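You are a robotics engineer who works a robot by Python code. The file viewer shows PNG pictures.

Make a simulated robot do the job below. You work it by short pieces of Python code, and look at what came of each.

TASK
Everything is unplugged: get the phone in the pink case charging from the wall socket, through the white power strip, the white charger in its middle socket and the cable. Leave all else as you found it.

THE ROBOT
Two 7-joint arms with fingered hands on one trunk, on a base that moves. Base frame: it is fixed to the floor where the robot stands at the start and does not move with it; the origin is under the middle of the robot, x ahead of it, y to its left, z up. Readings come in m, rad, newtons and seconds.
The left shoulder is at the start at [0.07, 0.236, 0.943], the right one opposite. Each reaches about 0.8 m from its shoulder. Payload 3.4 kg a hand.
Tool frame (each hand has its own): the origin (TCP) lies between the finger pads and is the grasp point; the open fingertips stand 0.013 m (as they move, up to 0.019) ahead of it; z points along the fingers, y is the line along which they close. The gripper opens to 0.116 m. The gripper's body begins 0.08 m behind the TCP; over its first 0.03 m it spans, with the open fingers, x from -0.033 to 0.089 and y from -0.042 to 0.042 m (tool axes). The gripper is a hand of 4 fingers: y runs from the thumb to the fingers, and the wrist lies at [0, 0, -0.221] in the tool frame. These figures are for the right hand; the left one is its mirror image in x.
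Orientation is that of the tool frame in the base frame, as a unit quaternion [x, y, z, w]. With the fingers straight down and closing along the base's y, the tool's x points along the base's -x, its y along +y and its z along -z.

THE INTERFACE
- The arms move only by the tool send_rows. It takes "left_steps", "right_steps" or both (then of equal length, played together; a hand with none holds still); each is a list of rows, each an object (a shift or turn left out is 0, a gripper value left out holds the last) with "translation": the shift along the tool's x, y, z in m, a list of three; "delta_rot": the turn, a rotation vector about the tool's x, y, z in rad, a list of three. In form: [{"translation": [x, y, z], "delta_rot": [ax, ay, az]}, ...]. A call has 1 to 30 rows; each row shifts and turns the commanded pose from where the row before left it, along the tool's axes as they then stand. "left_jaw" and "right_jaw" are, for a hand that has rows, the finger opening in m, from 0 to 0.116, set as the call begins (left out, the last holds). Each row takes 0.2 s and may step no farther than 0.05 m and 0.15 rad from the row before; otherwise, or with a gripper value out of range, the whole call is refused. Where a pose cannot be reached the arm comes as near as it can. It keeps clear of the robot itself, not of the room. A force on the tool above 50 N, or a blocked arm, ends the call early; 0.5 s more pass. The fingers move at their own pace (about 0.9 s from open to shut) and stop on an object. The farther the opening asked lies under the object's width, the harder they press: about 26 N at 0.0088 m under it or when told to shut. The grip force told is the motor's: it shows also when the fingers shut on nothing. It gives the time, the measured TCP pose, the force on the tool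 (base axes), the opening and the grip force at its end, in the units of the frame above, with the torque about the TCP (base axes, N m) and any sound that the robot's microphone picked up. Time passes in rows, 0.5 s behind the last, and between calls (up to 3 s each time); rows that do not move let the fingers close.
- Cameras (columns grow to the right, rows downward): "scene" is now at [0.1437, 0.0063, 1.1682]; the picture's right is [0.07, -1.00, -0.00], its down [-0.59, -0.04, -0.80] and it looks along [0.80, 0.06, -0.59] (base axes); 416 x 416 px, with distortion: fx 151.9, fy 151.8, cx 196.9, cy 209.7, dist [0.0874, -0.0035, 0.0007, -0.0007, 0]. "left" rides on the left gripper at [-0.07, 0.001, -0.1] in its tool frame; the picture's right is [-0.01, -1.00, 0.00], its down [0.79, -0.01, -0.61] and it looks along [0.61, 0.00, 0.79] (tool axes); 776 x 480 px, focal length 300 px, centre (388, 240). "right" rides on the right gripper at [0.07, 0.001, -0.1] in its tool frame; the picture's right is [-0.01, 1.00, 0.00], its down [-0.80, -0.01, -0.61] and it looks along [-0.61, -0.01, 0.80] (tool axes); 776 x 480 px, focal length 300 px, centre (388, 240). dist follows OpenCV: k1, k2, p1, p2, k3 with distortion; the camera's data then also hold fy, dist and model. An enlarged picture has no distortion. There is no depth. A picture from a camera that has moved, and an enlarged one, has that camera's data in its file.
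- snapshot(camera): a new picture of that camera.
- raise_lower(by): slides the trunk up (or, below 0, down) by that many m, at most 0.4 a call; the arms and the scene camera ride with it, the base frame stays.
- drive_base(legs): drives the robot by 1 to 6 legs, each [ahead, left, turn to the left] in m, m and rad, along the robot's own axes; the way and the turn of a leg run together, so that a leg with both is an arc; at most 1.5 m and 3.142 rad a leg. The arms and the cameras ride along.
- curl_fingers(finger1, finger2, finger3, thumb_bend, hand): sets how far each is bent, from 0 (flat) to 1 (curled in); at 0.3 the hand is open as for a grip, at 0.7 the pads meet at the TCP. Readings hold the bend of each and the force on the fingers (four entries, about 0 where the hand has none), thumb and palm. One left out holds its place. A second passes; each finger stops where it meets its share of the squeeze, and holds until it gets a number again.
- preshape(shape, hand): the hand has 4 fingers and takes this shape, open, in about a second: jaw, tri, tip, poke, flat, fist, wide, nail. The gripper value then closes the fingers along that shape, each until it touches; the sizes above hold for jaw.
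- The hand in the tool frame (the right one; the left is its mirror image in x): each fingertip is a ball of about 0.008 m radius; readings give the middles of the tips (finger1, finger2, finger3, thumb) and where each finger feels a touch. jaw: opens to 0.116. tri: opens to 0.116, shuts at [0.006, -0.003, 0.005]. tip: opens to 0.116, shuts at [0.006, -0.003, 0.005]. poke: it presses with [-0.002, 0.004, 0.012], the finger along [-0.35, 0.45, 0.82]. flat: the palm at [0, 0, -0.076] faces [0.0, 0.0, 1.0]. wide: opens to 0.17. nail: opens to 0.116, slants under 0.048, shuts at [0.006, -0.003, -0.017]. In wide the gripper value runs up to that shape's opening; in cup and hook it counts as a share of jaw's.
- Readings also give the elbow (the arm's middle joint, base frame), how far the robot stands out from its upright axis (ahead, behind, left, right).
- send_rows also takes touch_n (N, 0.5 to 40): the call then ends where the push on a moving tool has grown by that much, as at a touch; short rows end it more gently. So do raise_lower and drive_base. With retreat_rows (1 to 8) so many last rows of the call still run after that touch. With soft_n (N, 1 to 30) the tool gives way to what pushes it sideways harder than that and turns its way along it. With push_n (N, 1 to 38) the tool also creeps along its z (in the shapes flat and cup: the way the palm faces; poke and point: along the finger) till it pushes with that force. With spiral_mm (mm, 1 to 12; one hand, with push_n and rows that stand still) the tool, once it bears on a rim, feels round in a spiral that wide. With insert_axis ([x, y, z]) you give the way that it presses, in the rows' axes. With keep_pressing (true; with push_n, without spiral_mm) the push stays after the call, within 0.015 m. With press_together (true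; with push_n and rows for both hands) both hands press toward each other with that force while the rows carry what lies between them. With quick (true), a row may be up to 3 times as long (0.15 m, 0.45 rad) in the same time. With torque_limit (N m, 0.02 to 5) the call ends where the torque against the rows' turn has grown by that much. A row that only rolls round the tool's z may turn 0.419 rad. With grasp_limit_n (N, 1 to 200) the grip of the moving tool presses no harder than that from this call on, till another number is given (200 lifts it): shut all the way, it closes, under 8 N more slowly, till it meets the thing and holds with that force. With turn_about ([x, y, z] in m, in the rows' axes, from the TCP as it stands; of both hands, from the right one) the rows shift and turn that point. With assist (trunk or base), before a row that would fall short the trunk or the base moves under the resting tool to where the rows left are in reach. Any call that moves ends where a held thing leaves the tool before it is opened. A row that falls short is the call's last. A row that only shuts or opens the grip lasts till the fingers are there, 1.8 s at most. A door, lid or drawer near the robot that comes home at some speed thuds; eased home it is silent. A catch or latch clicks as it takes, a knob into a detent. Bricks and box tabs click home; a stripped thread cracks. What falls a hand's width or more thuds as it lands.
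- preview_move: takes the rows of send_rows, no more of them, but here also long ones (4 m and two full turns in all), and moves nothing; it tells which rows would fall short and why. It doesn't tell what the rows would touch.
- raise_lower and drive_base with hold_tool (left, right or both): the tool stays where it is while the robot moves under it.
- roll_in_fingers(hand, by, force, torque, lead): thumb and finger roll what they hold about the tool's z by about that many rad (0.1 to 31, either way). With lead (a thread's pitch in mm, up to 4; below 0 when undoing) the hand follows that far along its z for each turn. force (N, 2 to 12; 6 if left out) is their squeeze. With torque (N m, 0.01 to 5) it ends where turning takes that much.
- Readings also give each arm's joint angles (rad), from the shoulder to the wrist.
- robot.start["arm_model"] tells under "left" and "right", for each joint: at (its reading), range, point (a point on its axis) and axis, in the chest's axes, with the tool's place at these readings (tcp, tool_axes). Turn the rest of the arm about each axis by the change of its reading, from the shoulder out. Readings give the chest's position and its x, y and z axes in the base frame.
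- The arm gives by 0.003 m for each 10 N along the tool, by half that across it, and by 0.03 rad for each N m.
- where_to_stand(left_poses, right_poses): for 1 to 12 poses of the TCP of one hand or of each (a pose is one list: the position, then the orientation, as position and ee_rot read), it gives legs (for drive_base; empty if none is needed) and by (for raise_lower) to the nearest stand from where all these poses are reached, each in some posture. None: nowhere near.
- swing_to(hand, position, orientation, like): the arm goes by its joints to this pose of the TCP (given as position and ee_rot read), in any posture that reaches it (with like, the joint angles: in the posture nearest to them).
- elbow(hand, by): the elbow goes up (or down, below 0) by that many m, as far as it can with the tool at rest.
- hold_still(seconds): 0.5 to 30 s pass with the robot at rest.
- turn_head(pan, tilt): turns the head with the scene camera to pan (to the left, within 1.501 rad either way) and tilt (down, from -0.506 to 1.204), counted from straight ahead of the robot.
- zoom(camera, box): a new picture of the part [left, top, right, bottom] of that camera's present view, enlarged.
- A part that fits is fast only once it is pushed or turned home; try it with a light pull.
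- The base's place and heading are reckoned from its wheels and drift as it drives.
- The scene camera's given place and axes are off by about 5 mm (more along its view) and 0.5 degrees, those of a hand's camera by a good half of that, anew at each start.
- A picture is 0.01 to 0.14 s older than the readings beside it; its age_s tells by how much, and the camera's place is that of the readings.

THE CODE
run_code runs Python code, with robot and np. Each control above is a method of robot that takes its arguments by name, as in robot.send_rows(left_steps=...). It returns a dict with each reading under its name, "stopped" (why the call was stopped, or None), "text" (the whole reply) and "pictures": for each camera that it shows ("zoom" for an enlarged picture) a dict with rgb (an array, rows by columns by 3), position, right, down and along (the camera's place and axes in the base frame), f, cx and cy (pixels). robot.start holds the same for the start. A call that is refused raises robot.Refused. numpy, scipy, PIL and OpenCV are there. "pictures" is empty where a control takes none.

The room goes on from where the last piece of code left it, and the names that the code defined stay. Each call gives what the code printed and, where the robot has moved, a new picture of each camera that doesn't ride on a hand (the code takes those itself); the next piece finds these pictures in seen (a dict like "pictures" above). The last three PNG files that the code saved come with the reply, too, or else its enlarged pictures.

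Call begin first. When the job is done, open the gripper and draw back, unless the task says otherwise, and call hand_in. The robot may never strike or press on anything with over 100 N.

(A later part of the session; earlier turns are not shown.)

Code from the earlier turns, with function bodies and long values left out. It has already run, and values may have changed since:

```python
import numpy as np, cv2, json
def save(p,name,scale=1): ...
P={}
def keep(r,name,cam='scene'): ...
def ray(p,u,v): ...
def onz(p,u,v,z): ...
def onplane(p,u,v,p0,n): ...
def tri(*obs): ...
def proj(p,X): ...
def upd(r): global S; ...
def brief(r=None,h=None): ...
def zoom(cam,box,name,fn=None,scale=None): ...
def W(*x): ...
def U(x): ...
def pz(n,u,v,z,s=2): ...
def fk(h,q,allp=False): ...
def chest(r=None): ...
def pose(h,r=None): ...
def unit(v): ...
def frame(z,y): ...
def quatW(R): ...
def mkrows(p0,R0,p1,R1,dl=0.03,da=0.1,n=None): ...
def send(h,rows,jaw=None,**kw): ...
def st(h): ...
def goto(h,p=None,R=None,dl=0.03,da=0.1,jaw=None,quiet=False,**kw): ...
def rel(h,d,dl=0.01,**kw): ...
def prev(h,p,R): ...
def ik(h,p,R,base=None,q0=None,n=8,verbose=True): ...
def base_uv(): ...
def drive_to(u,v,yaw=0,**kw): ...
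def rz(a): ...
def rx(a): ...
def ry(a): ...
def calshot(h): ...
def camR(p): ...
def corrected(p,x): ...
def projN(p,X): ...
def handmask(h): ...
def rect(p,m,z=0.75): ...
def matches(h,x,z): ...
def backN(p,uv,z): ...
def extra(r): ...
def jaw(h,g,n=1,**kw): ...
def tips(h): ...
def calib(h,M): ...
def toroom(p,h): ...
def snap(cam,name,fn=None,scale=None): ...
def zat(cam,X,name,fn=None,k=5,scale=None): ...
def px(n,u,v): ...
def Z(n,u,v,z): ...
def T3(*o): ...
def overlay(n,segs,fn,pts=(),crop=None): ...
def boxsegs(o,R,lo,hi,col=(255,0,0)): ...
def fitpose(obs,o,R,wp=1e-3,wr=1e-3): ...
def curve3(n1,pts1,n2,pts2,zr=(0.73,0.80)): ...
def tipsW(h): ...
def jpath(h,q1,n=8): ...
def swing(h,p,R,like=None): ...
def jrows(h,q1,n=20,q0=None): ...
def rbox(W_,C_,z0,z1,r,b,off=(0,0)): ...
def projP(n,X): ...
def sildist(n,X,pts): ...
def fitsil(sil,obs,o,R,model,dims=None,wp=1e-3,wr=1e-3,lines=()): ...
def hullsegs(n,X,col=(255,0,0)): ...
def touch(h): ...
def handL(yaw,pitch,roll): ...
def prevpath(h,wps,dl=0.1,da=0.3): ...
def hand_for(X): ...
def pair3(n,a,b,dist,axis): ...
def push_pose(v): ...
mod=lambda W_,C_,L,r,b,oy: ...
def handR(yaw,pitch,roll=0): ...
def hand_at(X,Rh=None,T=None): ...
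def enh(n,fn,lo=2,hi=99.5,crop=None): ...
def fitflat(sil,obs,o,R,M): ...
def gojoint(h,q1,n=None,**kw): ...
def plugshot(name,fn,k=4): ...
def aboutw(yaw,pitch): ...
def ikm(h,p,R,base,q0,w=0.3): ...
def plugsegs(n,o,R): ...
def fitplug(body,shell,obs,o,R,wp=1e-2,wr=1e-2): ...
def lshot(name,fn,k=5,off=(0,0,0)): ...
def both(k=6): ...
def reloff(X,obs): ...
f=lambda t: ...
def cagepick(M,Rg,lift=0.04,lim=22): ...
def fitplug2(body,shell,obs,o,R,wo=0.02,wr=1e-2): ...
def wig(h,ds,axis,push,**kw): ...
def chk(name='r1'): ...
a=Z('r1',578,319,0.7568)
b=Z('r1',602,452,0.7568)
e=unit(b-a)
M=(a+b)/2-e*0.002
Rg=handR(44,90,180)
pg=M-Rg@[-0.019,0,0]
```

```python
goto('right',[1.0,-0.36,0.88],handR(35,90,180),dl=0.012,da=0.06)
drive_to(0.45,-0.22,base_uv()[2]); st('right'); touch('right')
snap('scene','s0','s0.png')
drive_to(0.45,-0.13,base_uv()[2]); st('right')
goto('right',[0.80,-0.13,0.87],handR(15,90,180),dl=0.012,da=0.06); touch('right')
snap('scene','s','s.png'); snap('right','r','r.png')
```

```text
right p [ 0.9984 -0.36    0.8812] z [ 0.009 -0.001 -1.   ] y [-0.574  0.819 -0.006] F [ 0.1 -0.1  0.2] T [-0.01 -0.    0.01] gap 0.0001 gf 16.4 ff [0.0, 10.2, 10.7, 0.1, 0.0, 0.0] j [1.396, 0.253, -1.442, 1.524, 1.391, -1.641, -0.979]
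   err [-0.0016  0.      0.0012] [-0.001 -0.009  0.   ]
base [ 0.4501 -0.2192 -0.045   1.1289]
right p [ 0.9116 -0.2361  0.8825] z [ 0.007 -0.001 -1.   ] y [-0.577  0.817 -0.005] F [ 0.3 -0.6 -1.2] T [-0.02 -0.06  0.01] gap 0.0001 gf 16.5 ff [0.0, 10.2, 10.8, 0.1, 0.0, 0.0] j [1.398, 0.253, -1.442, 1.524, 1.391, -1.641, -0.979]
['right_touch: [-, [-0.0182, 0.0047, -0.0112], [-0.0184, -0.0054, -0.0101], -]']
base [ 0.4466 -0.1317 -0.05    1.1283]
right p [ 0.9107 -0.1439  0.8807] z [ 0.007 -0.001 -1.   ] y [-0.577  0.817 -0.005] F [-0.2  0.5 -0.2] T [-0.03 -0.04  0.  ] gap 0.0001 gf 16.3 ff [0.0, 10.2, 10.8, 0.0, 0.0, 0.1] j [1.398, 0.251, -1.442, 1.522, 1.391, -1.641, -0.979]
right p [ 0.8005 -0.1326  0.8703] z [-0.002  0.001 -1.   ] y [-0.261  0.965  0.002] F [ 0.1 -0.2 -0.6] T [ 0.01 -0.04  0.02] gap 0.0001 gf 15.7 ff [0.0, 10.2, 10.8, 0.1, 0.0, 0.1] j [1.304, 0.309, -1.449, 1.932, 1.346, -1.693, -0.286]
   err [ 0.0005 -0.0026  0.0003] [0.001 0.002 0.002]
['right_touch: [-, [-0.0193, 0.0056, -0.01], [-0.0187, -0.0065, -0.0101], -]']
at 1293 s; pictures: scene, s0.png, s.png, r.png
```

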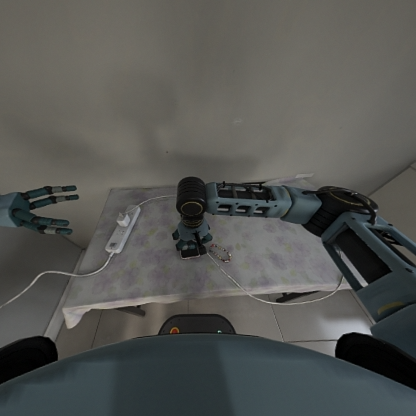

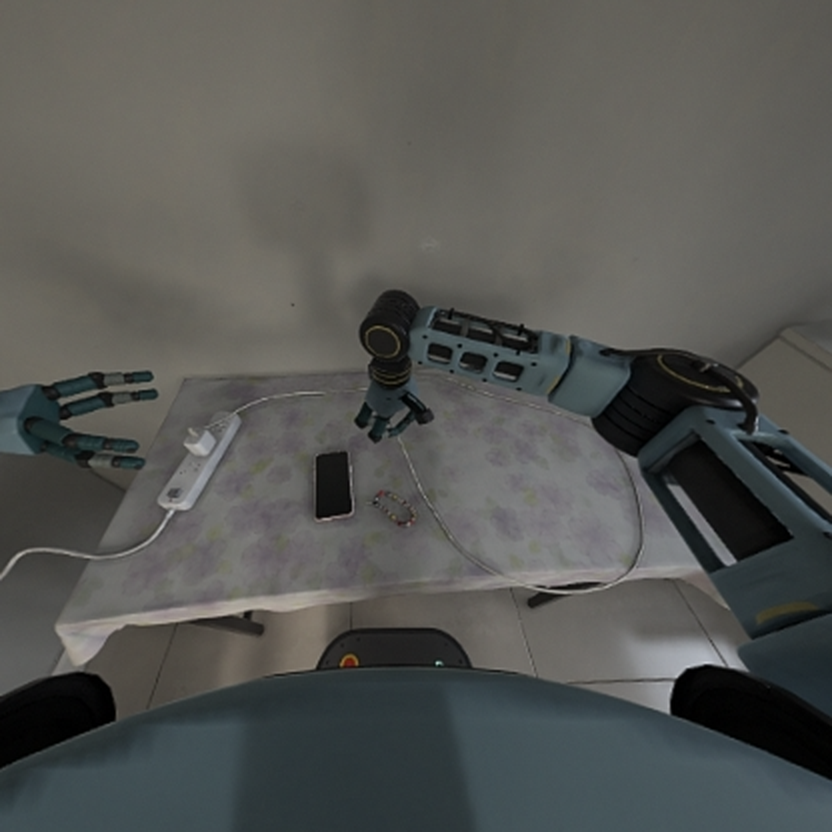

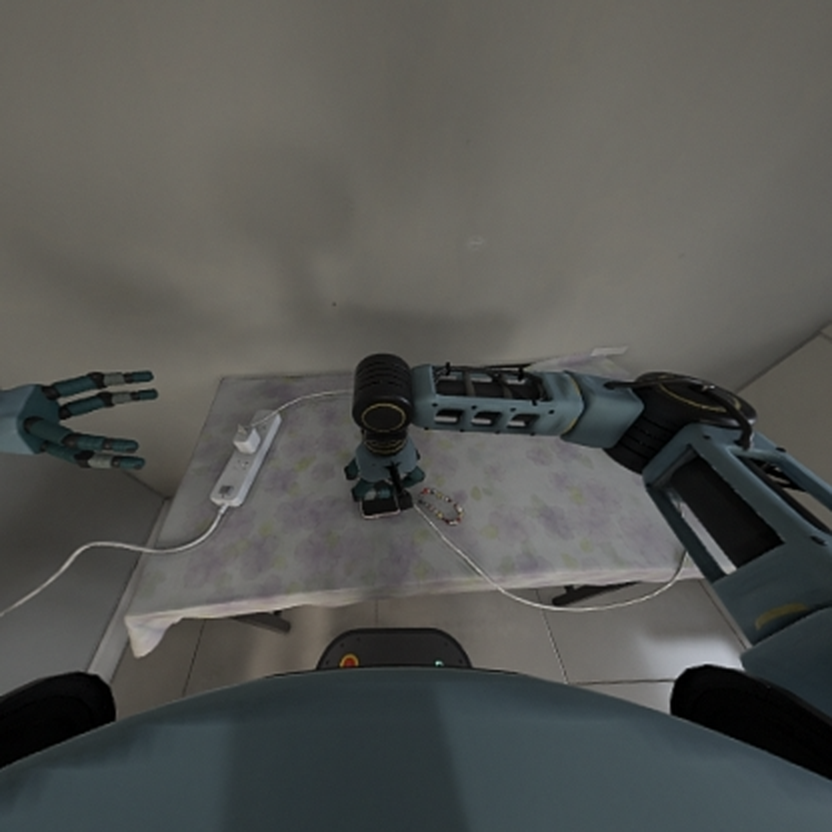

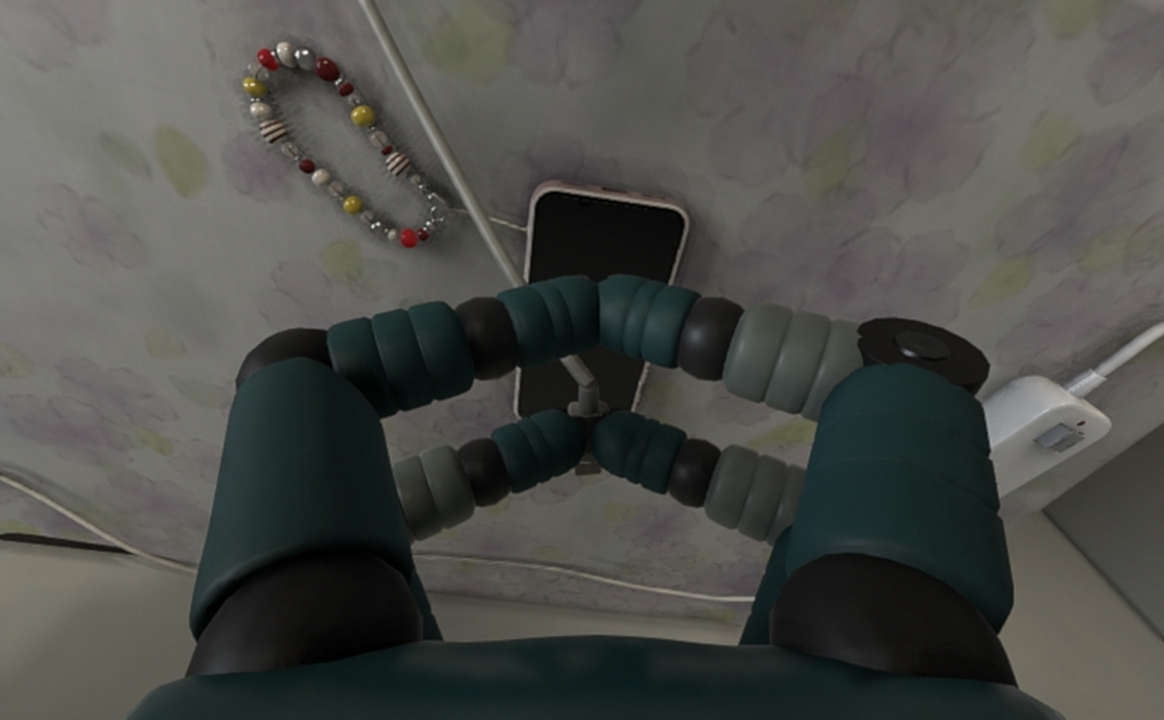

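```python
goto('right',[0.755,-0.128,0.82],handR(6,90,180),dl=0.008,da=0.05)
zat('right',[0.80,-0.123,0.756],'p1','p1.png',k=3)
goto('right',[0.745,-0.128,0.775],handR(6,90,180),dl=0.008,da=0.05)
snap('scene','s','s.png'); snap('right','r','r.png')
```

```text
right p [ 0.7543 -0.1274  0.8195] z [-0.     0.002 -1.   ] y [-0.102  0.995  0.002] F [-0.   0.2 -0.3] T [ 0.02  0.02 -0.01] gap 0.0001 gf 15.5 ff [0.0, 10.3, 10.9, 0.0, 0.1, 0.0] j [1.216, 0.304, -1.567, 2.033, 1.22, -1.628, 0.002]
   err [-0.0007  0.0006 -0.0005] [ 0.002  0.    -0.003]
right p [ 0.7451 -0.1282  0.7746] z [-0.001 -0.004 -1.   ] y [-0.112  0.994 -0.004] F [-0.1  0.2 -0.9] T [0.02 0.01 0.03] gap 0.0001 gf 16.1 ff [0.0, 10.2, 10.9, 0.1, 0.0, 0.1] j [1.15, 0.305, -1.653, 2.004, 1.119, -1.557, -0.009]
   err [ 0.0001 -0.0002 -0.0004] [-0.004  0.001  0.007]
at 1297 s; pictures: scene, p1.png, s.png, r.png
```

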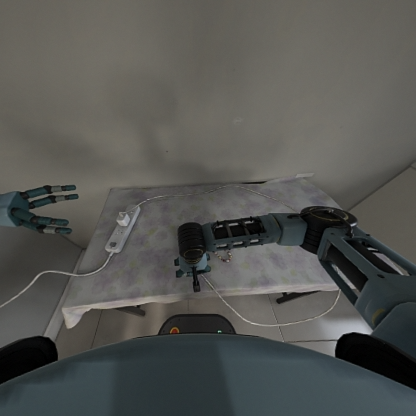

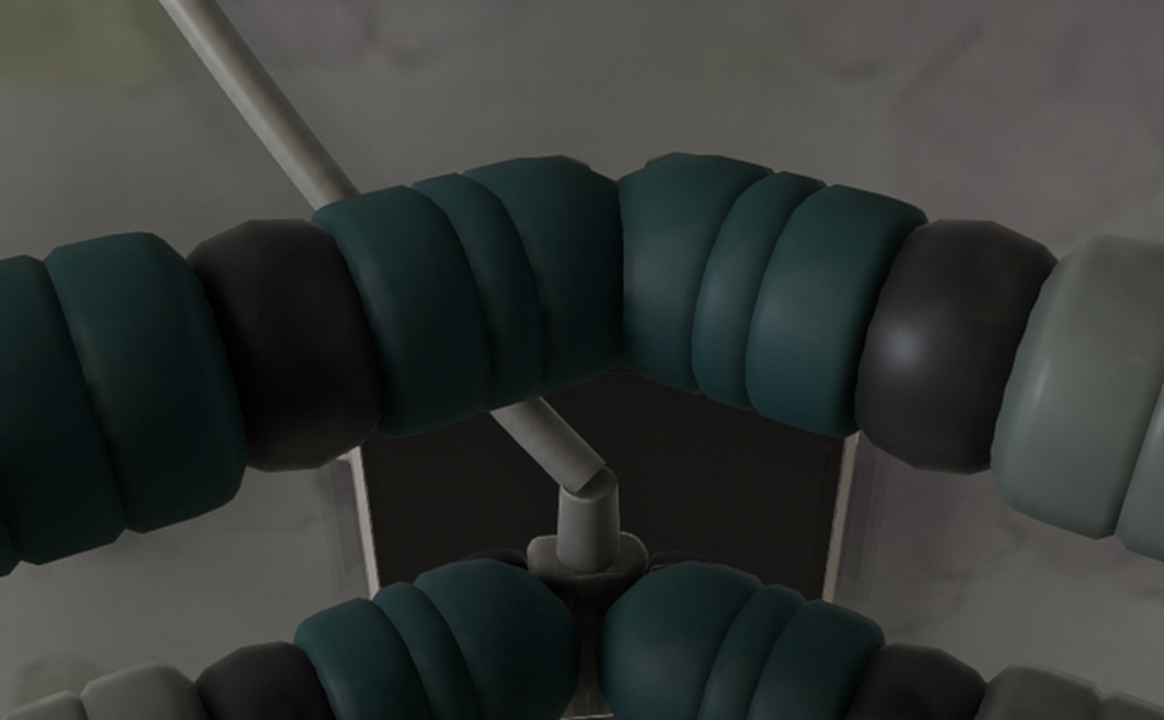

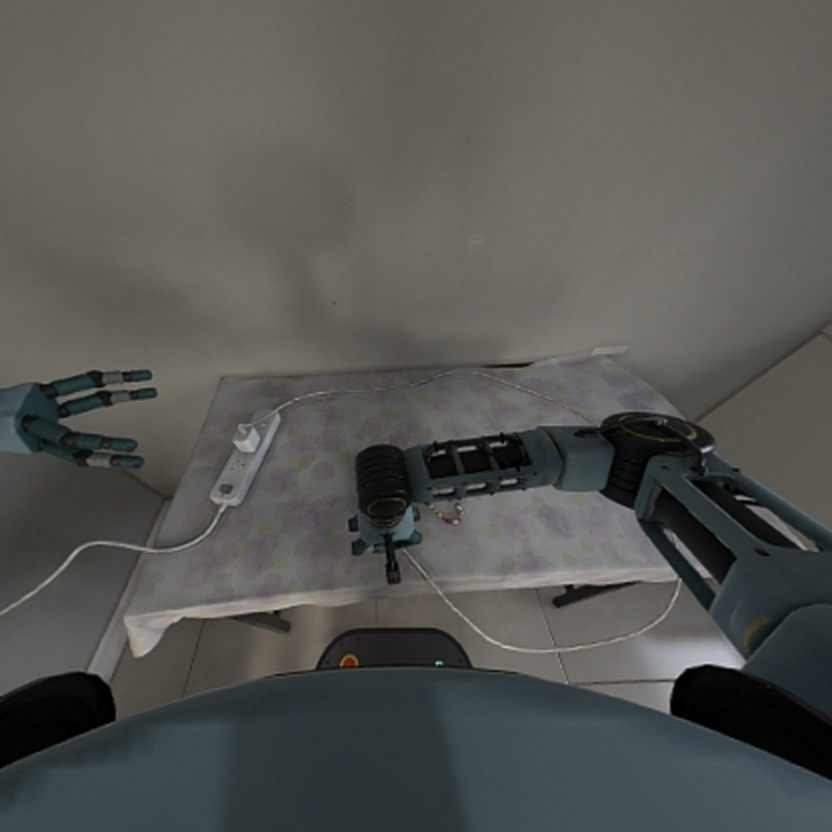

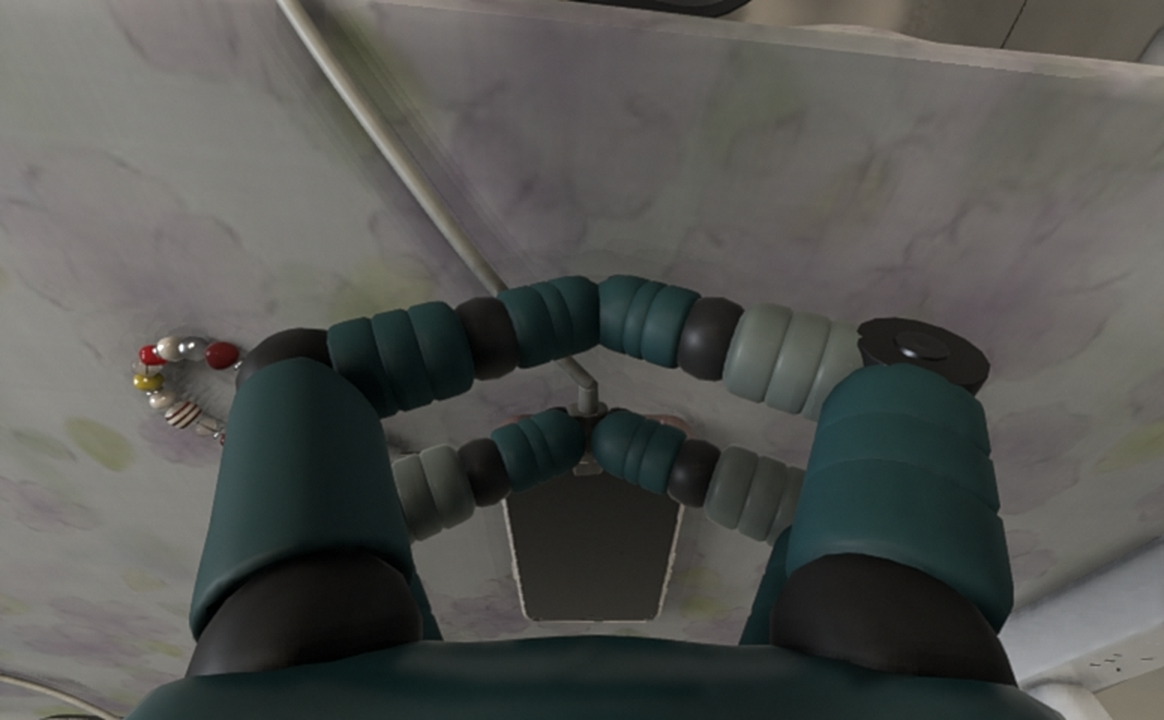

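```python
goto('right',[0.744,-0.128,0.748],handR(6,90,180),dl=0.005,da=0.05,touch_n=3)
zat('right',[0.797,-0.123,0.756],'p1','p1.png',k=5); enh('p1','p1.png',0.5,99.8); snap('right','r','r.png')
```

```text
right p [ 0.7443 -0.128   0.7507] z [ 0.006  0.001 -1.   ] y [-0.102  0.995  0.   ] F [ 0.3 -0.5  0.1] T [ 0.01  0.   -0.01] gap 0.0001 gf 16.5 ff [0.0, 10.1, 10.9, 0.0, 0.0, 0.1] j [1.112, 0.304, -1.693, 1.967, 1.058, -1.51, -0.012]
   err [ 0.0003 -0.      0.0027] [ 0.001 -0.006 -0.003]
at 1299 s; pictures: scene, p1.png, r.png
```

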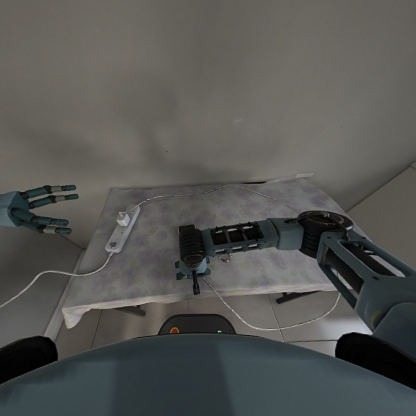

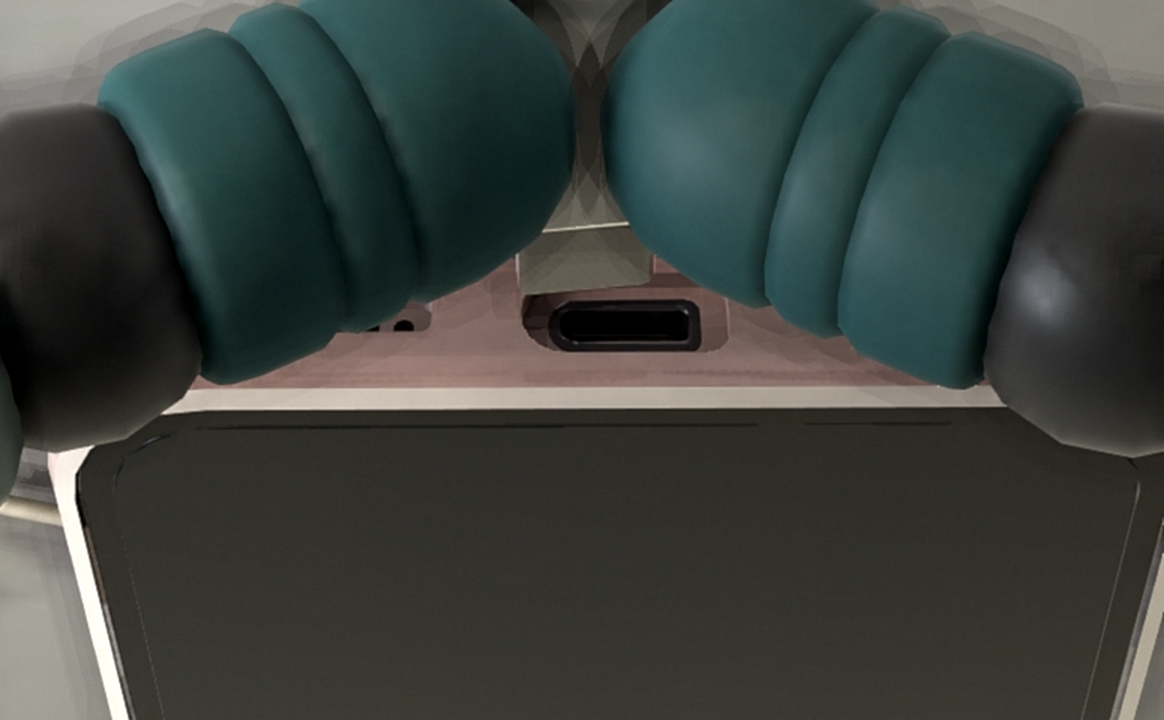

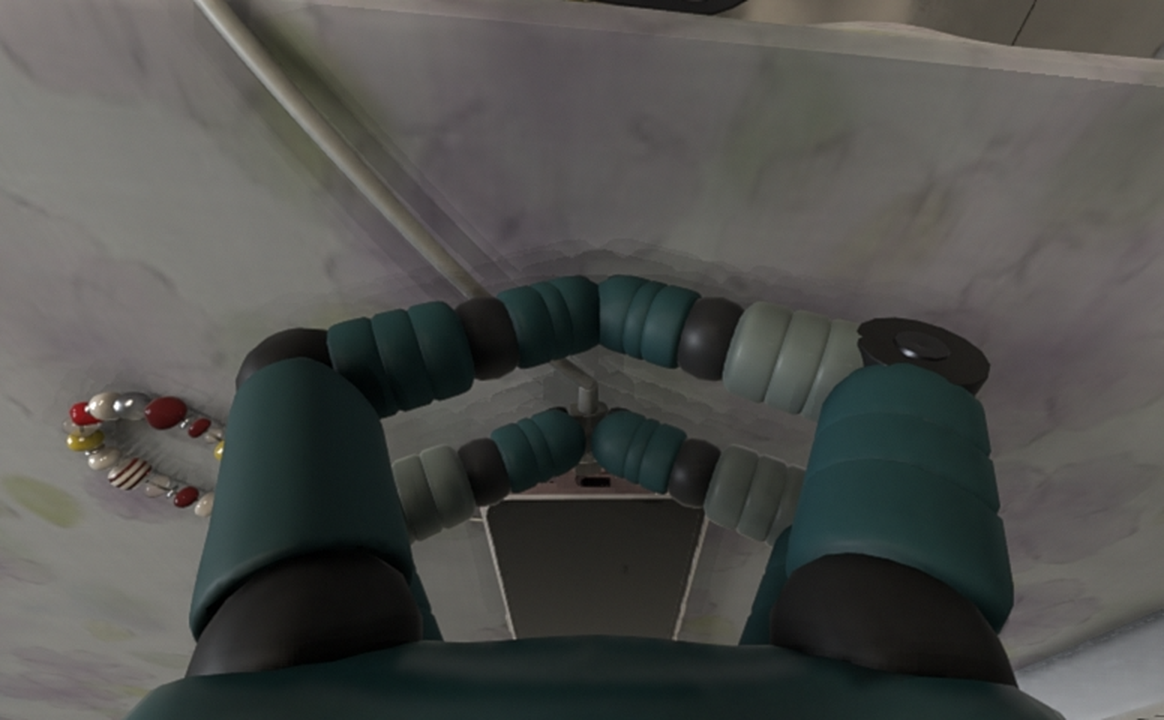

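```python
plugshot('r1','r1.png',k=5); enh('r1','r1.png',0.5,99.8); touch('right')
a=Z('p1',200,412,0.762); b=Z('p1',1000,407,0.762); print('phone edge',a,b,np.degrees(np.arctan2(*(b-a)[[1,0]]))-90)
```

```text
['right_touch: [-, [-0.0188, 0.0052, -0.0108], [-0.0195, -0.005, -0.0092], -]']
phone edge [ 0.7966 -0.1465  0.762 ] [ 0.7911 -0.0978  0.762 ] 6.419090195978967
at 1299 s; pictures: r1.png
```

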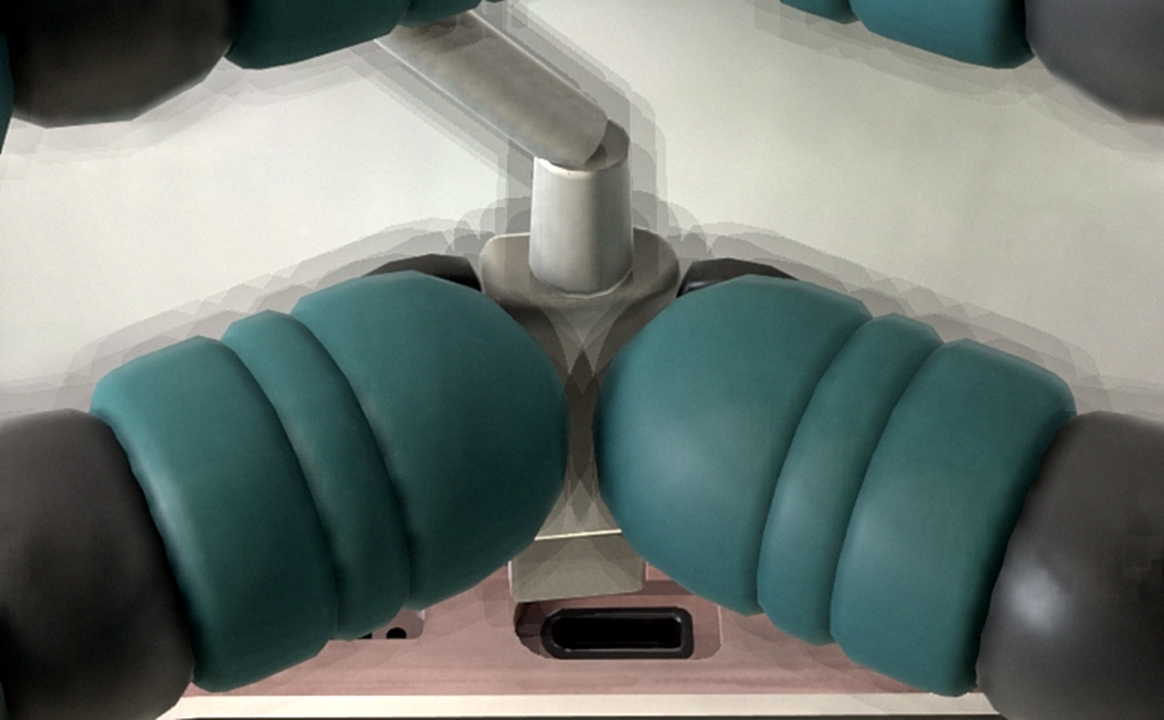

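```python
wl=[([0.80,0.08,0.90],handL(-80,20,0)),([0.752,0.01,0.812],handL(-80,18,0))]
prevpath('left',wl)
for p,R in wl:
    r=goto('left',p,R,dl=0.02,touch_n=None) if False else goto('left',p,R,dl=0.02)
    if r['stopped']: break
snap('left','l','l.png'); zat('left',[0.785,-0.124,0.758],'la','la.png',k=6); enh('la','la.png',0.5,99.8)
plugshot('r1','r1.png',k=5); enh('r1','r1.png',0.5,99.8); touch('right')
```

```text
4 every row is in reach
left p [0.7993 0.0806 0.8991] z [ 0.159 -0.926 -0.343] y [0.986 0.169 0.   ] F [ 0.5 -0.1  0.5] T [-0.02 -0.01 -0.01] gap 0.1161 gf 0.0 ff [0.0, 0.1, 0.0, 0.0, 0.1, 0.1] j [1.306, 1.768, -1.859, 2.133, -0.319, 0.852, 2.789]
   err [-0.0007  0.0006 -0.0009] [ 0.001 -0.    -0.005]
left p [0.7537 0.0095 0.8118] z [ 0.174 -0.937 -0.302] y [0.983 0.183 0.001] F [0.6 0.5 0.6] T [-0.03  0.01 -0.02] gap 0.1161 gf 0.1 ff [0.1, 0.1, 0.0, 0.0, 0.0, 0.1] j [1.134, 1.52, -2.086, 2.145, 0.038, 0.571, 2.201]
   err [ 0.0017 -0.0005 -0.0002] [-0.007 -0.002  0.009]
['right_touch: [-, [-0.0191, 0.0054, -0.0111], [-0.0184, -0.0048, -0.0098], -]']
at 1303 s; pictures: scene, l.png, la.png, r1.png
```

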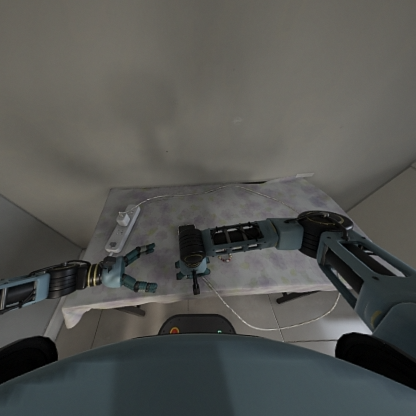

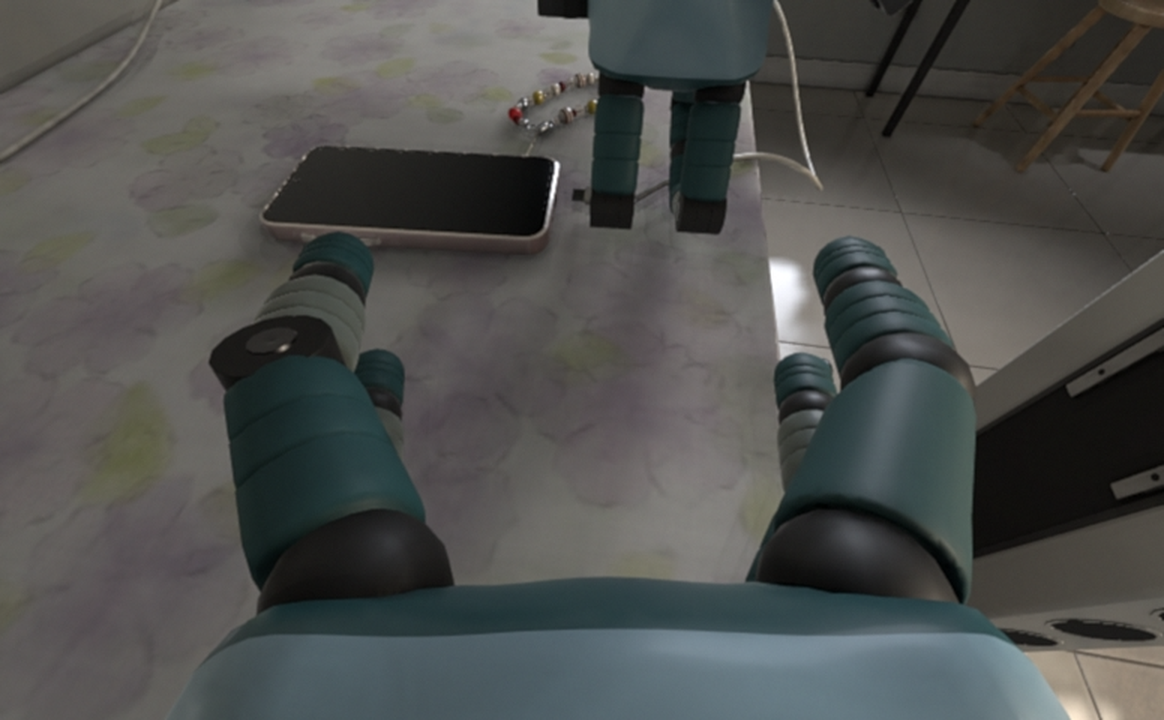

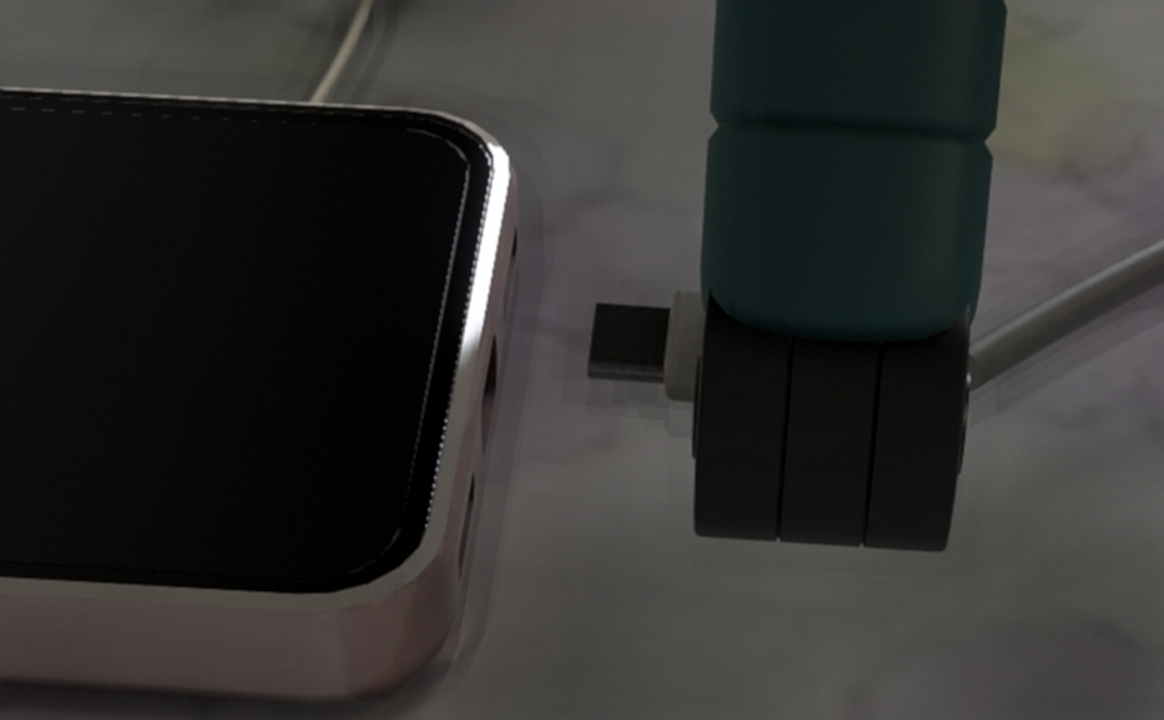

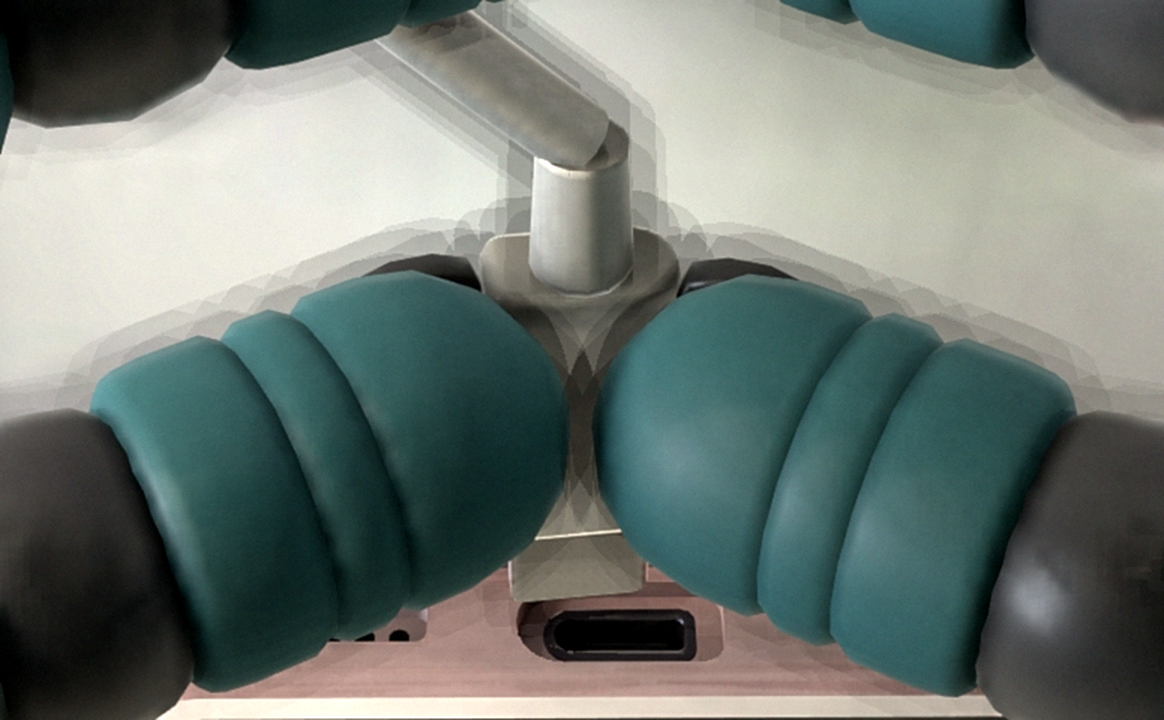

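```python
TIPR=np.array([-0.038,0,-0.011])
def turn(h,axis,deg,about,n=None,**kw):
    p0,R0=pose(h); ax=R0.T@unit(np.array(axis,float)); n=n or max(1,int(np.ceil(abs(deg)/1.5)))
    r=send(h,[{'delta_rot':(ax*np.radians(deg)/n).tolist()}]*n+[{}],turn_about=[float(x) for x in about],**kw); st(h); return r
EU=np.array([np.cos(np.radians(6.2)),np.sin(np.radians(6.2)),0]); EV=np.array([-EU[1],EU[0],0]); EZ=np.array([0,0,1.0])
def pv(k=8,kl=9):
    p,R=pose('right'); X=p+R@TIPR+EU*0.002
    zat('left',X,'la','la.png',k=kl); zat('right',X,'ra','ra.png',k=k); enh('la','la.png',0.5,99.0); enh('ra','ra.png',0.5,99.5)
turn('right',EU*5.3+EV*1.2,5.4,TIPR)
pv()
```

```text
right p [ 0.7447 -0.1265  0.7504] z [-0.022  0.092 -0.996] y [-0.101  0.991  0.093] F [0.8 0.6 0.4] T [-0.02 -0.   -0.02] gap 0.0001 gf 15.4 ff [0.0, 10.1, 11.0, 0.0, 0.0, 0.1] j [1.087, 0.374, -1.667, 1.997, 1.065, -1.424, -0.059]
at 1304 s; pictures: scene, la.png, ra.png
```

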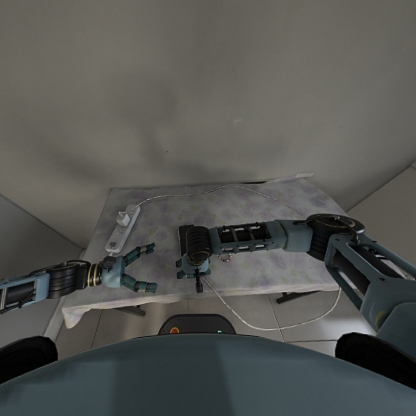

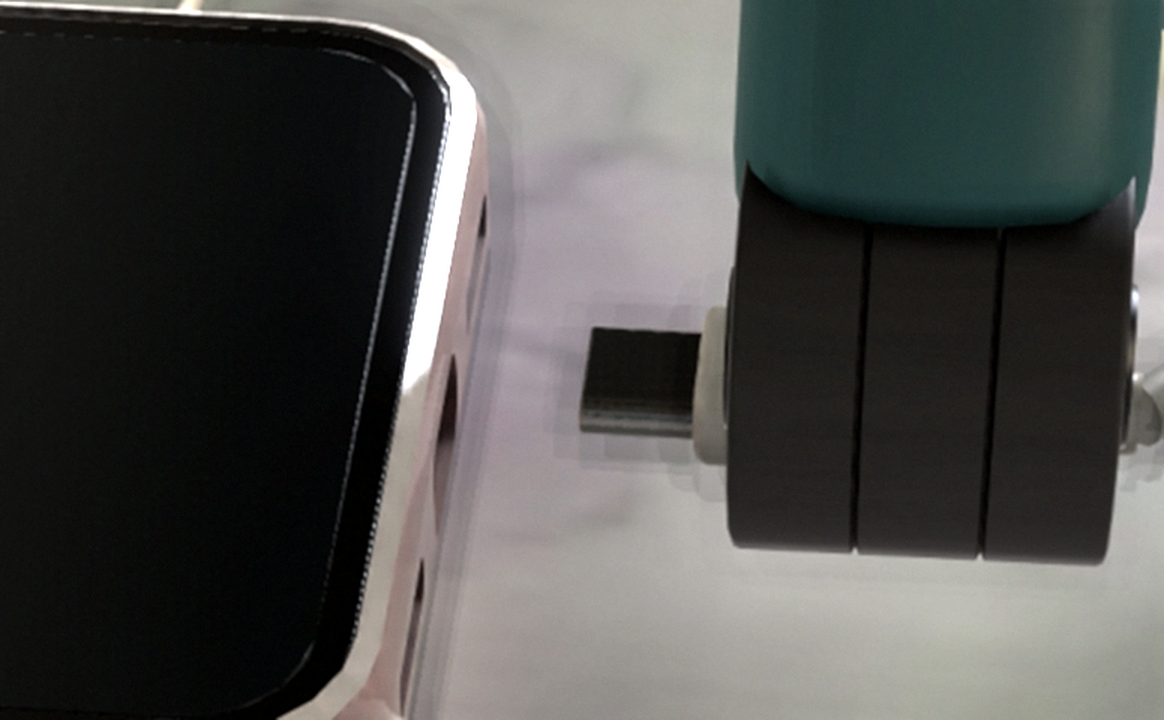

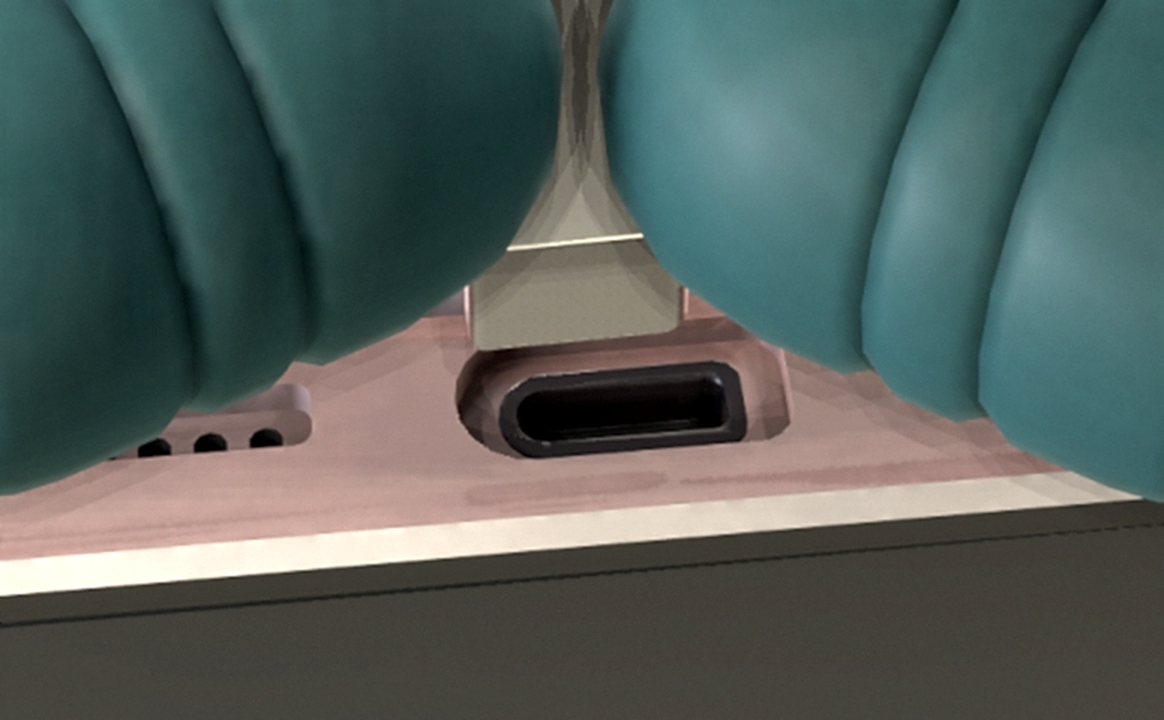

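```python
p,R=pose('right'); X=p+R@TIPR+EU*0.005
d=reloff(X,[('la',424-587,446-378),('ra',623-578,436-341)]); print('along',d@EU*1000,'side',d@EV*1000,'up',d[2]*1000)
```

```text
d mm [ 9.66  3.11 -3.47] res [-4.1 -6.   1.7 -4.2]
along 9.934860068968813 side 2.0510069240753315 up -3.47051451821561
at 1304 s; pictures: none, as the robot has not moved
```

```python
rel('right',d-EU*0.0027,dl=0.002); send('right',[{}]); pv()
```

```text
right p [ 0.7514 -0.1228  0.7475] z [-0.024  0.091 -0.996] y [-0.101  0.991  0.093] F [-0.1  0.6  0. ] T [ 0.02 -0.02  0.  ] gap 0.0001 gf 15.8 ff [0.1, 10.2, 10.9, 0.0, 0.0, 0.0] j [1.089, 0.358, -1.662, 1.963, 1.072, -1.419, -0.079]
at 1306 s; pictures: scene, la.png, ra.png
```

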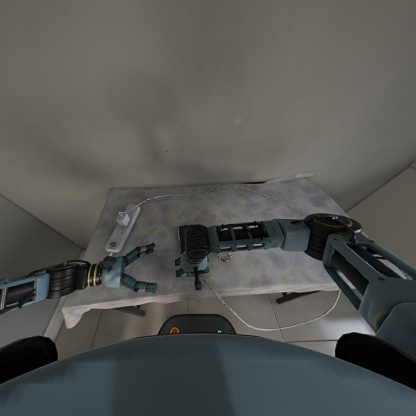

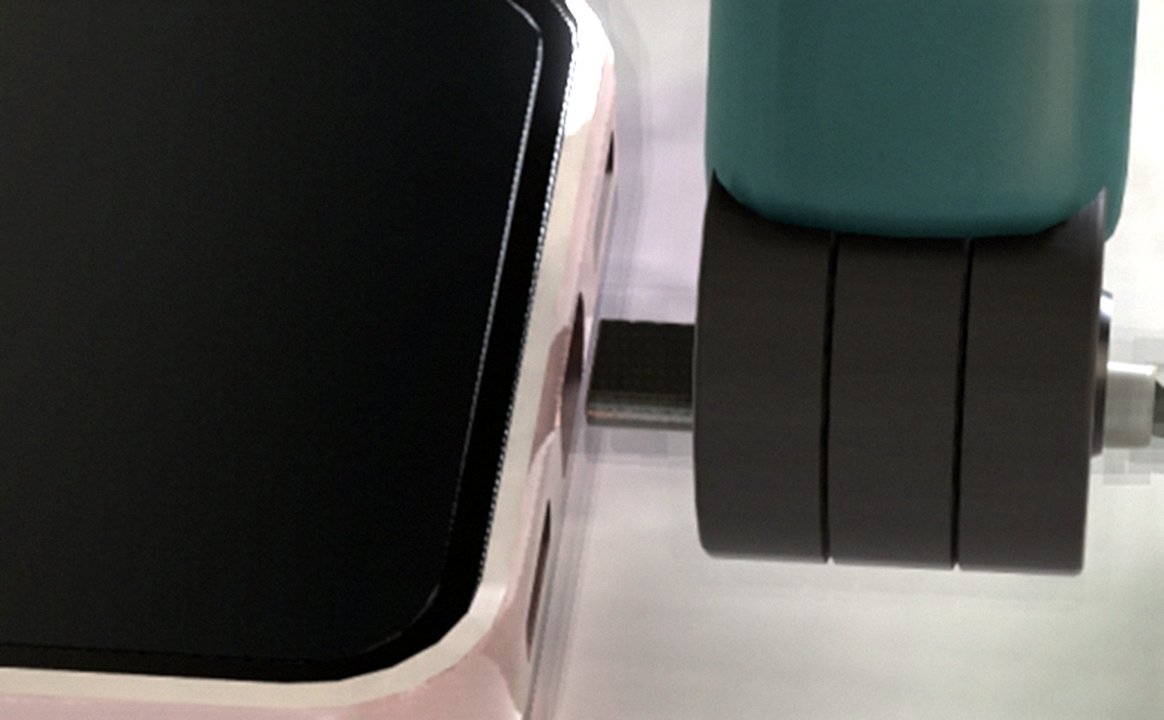

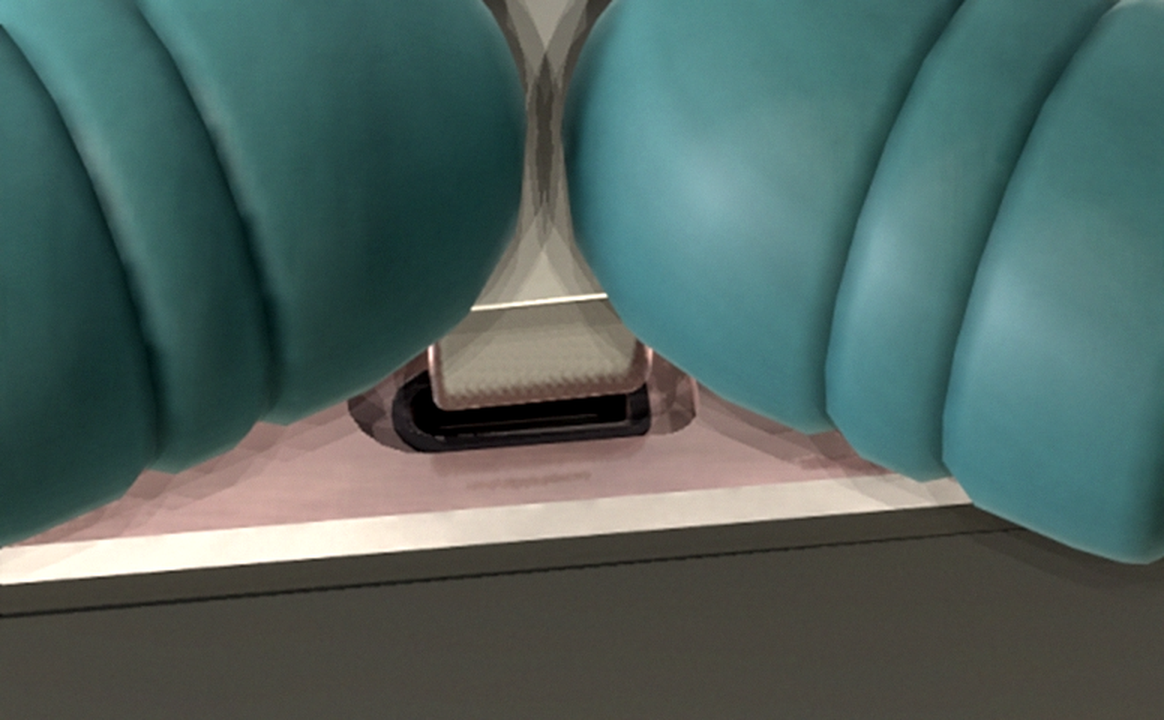

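```python
p,R=pose('right'); X=p+R@TIPR+EU*0.001
d=reloff(X,[('la',552-593,384-372),('ra',520-541,429-400)]); print('along',d@EU*1000,'side',d@EV*1000,'up',d[2]*1000)
rel('right',d-EU*0.0009,dl=0.001); send('right',[{}]); pv()
```

```text
d mm [ 2.77 -0.29 -1.13] res [-3.1 -4.3  1.2 -3.2]
along 2.723599369917984 side -0.5923295606186593 up -1.1341344043066814
right p [ 0.753  -0.1239  0.7448] z [-0.022  0.092 -0.996] y [-0.101  0.991  0.093] F [-0.2  0.8  0.5] T [-0.01 -0.01  0.01] gap 0.0001 gf 15.9 ff [0.0, 9.9, 10.3, 0.0, 0.1, 0.1] j [1.086, 0.36, -1.665, 1.957, 1.068, -1.414, -0.084]
at 1307 s; pictures: scene, la.png, ra.png
```

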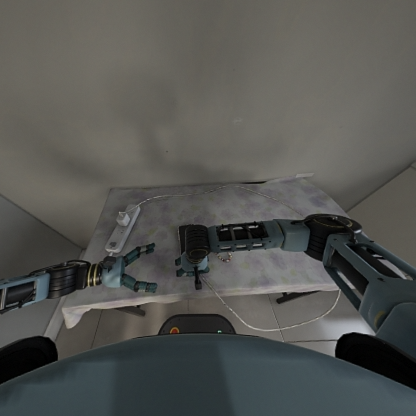

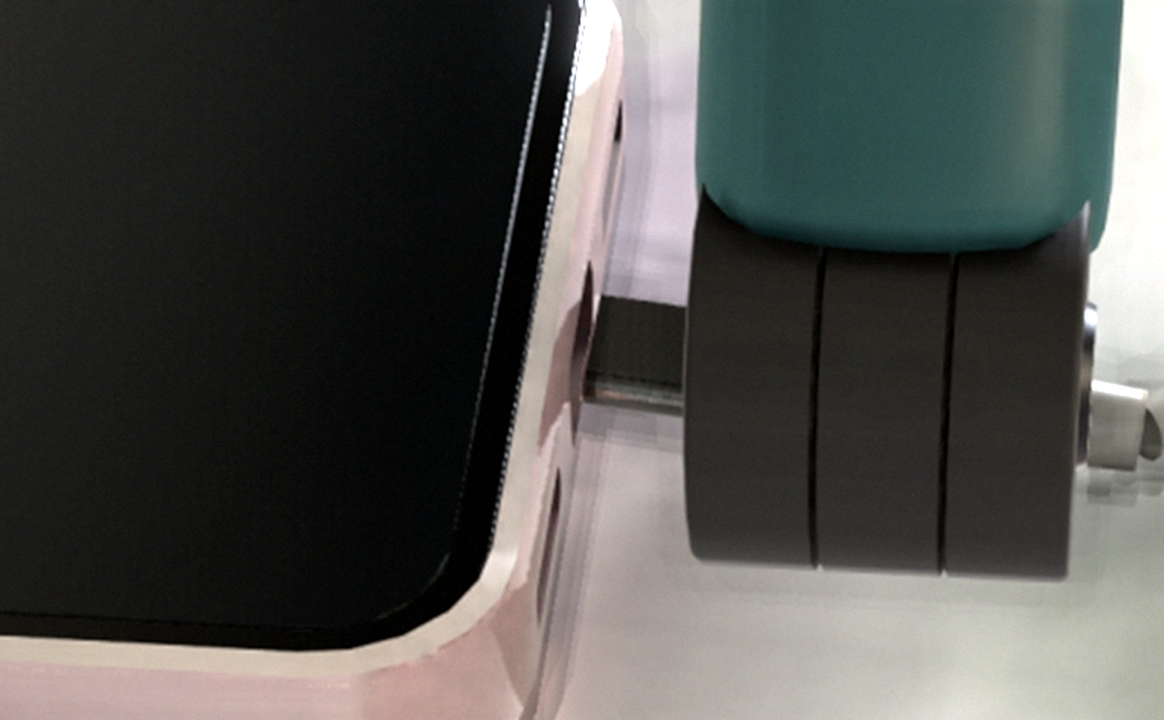

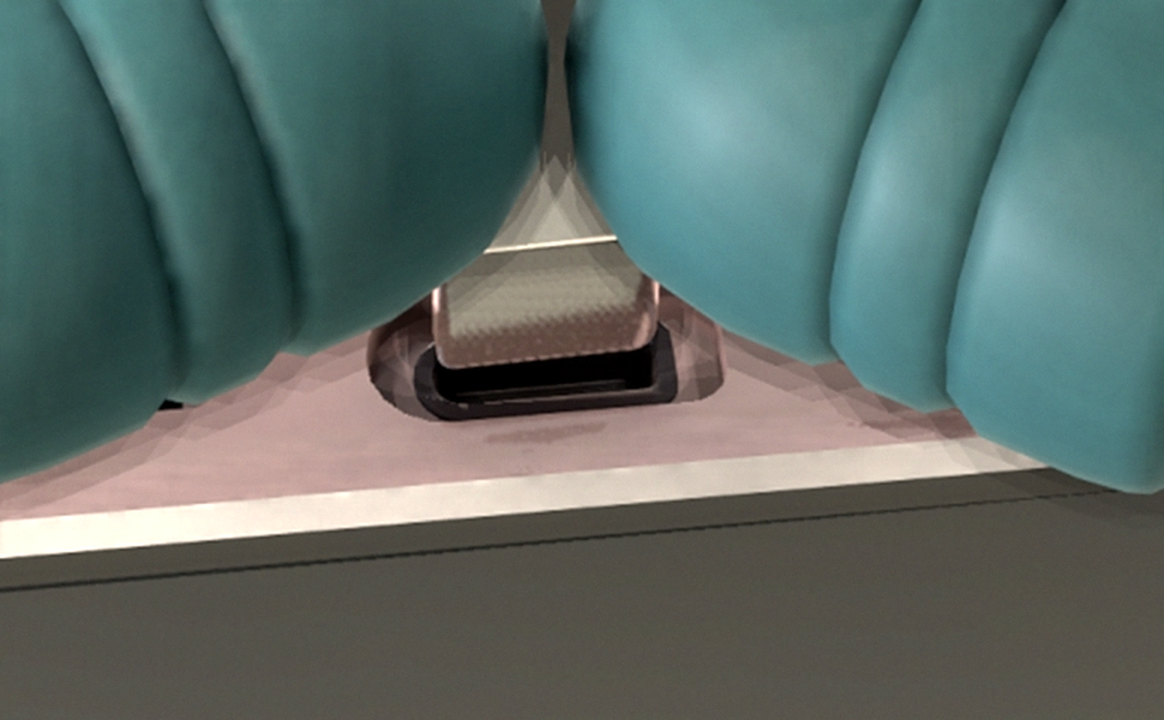

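```python
P['la0']=P['la']; P['ra0']=P['ra']
rel('right',[0,0,0.0014],dl=0.0007); send('right',[{}]); pv(); touch('right')
```

```text
right p [ 0.7532 -0.1231  0.747 ] z [-0.024  0.091 -0.996] y [-0.101  0.991  0.093] F [ 0.2 -0.5 -1. ] T [0.   0.05 0.02] gap 0.0001 gf 16.0 ff [0.1, 9.9, 11.2, 0.1, 0.0, 0.1] j [1.087, 0.358, -1.662, 1.957, 1.072, -1.415, -0.084]
['right_touch: [-, [-0.0224, 0.0048, -0.0095], [-0.0214, -0.0061, -0.011], -]']
at 1309 s; pictures: scene, la.png, ra.png
```

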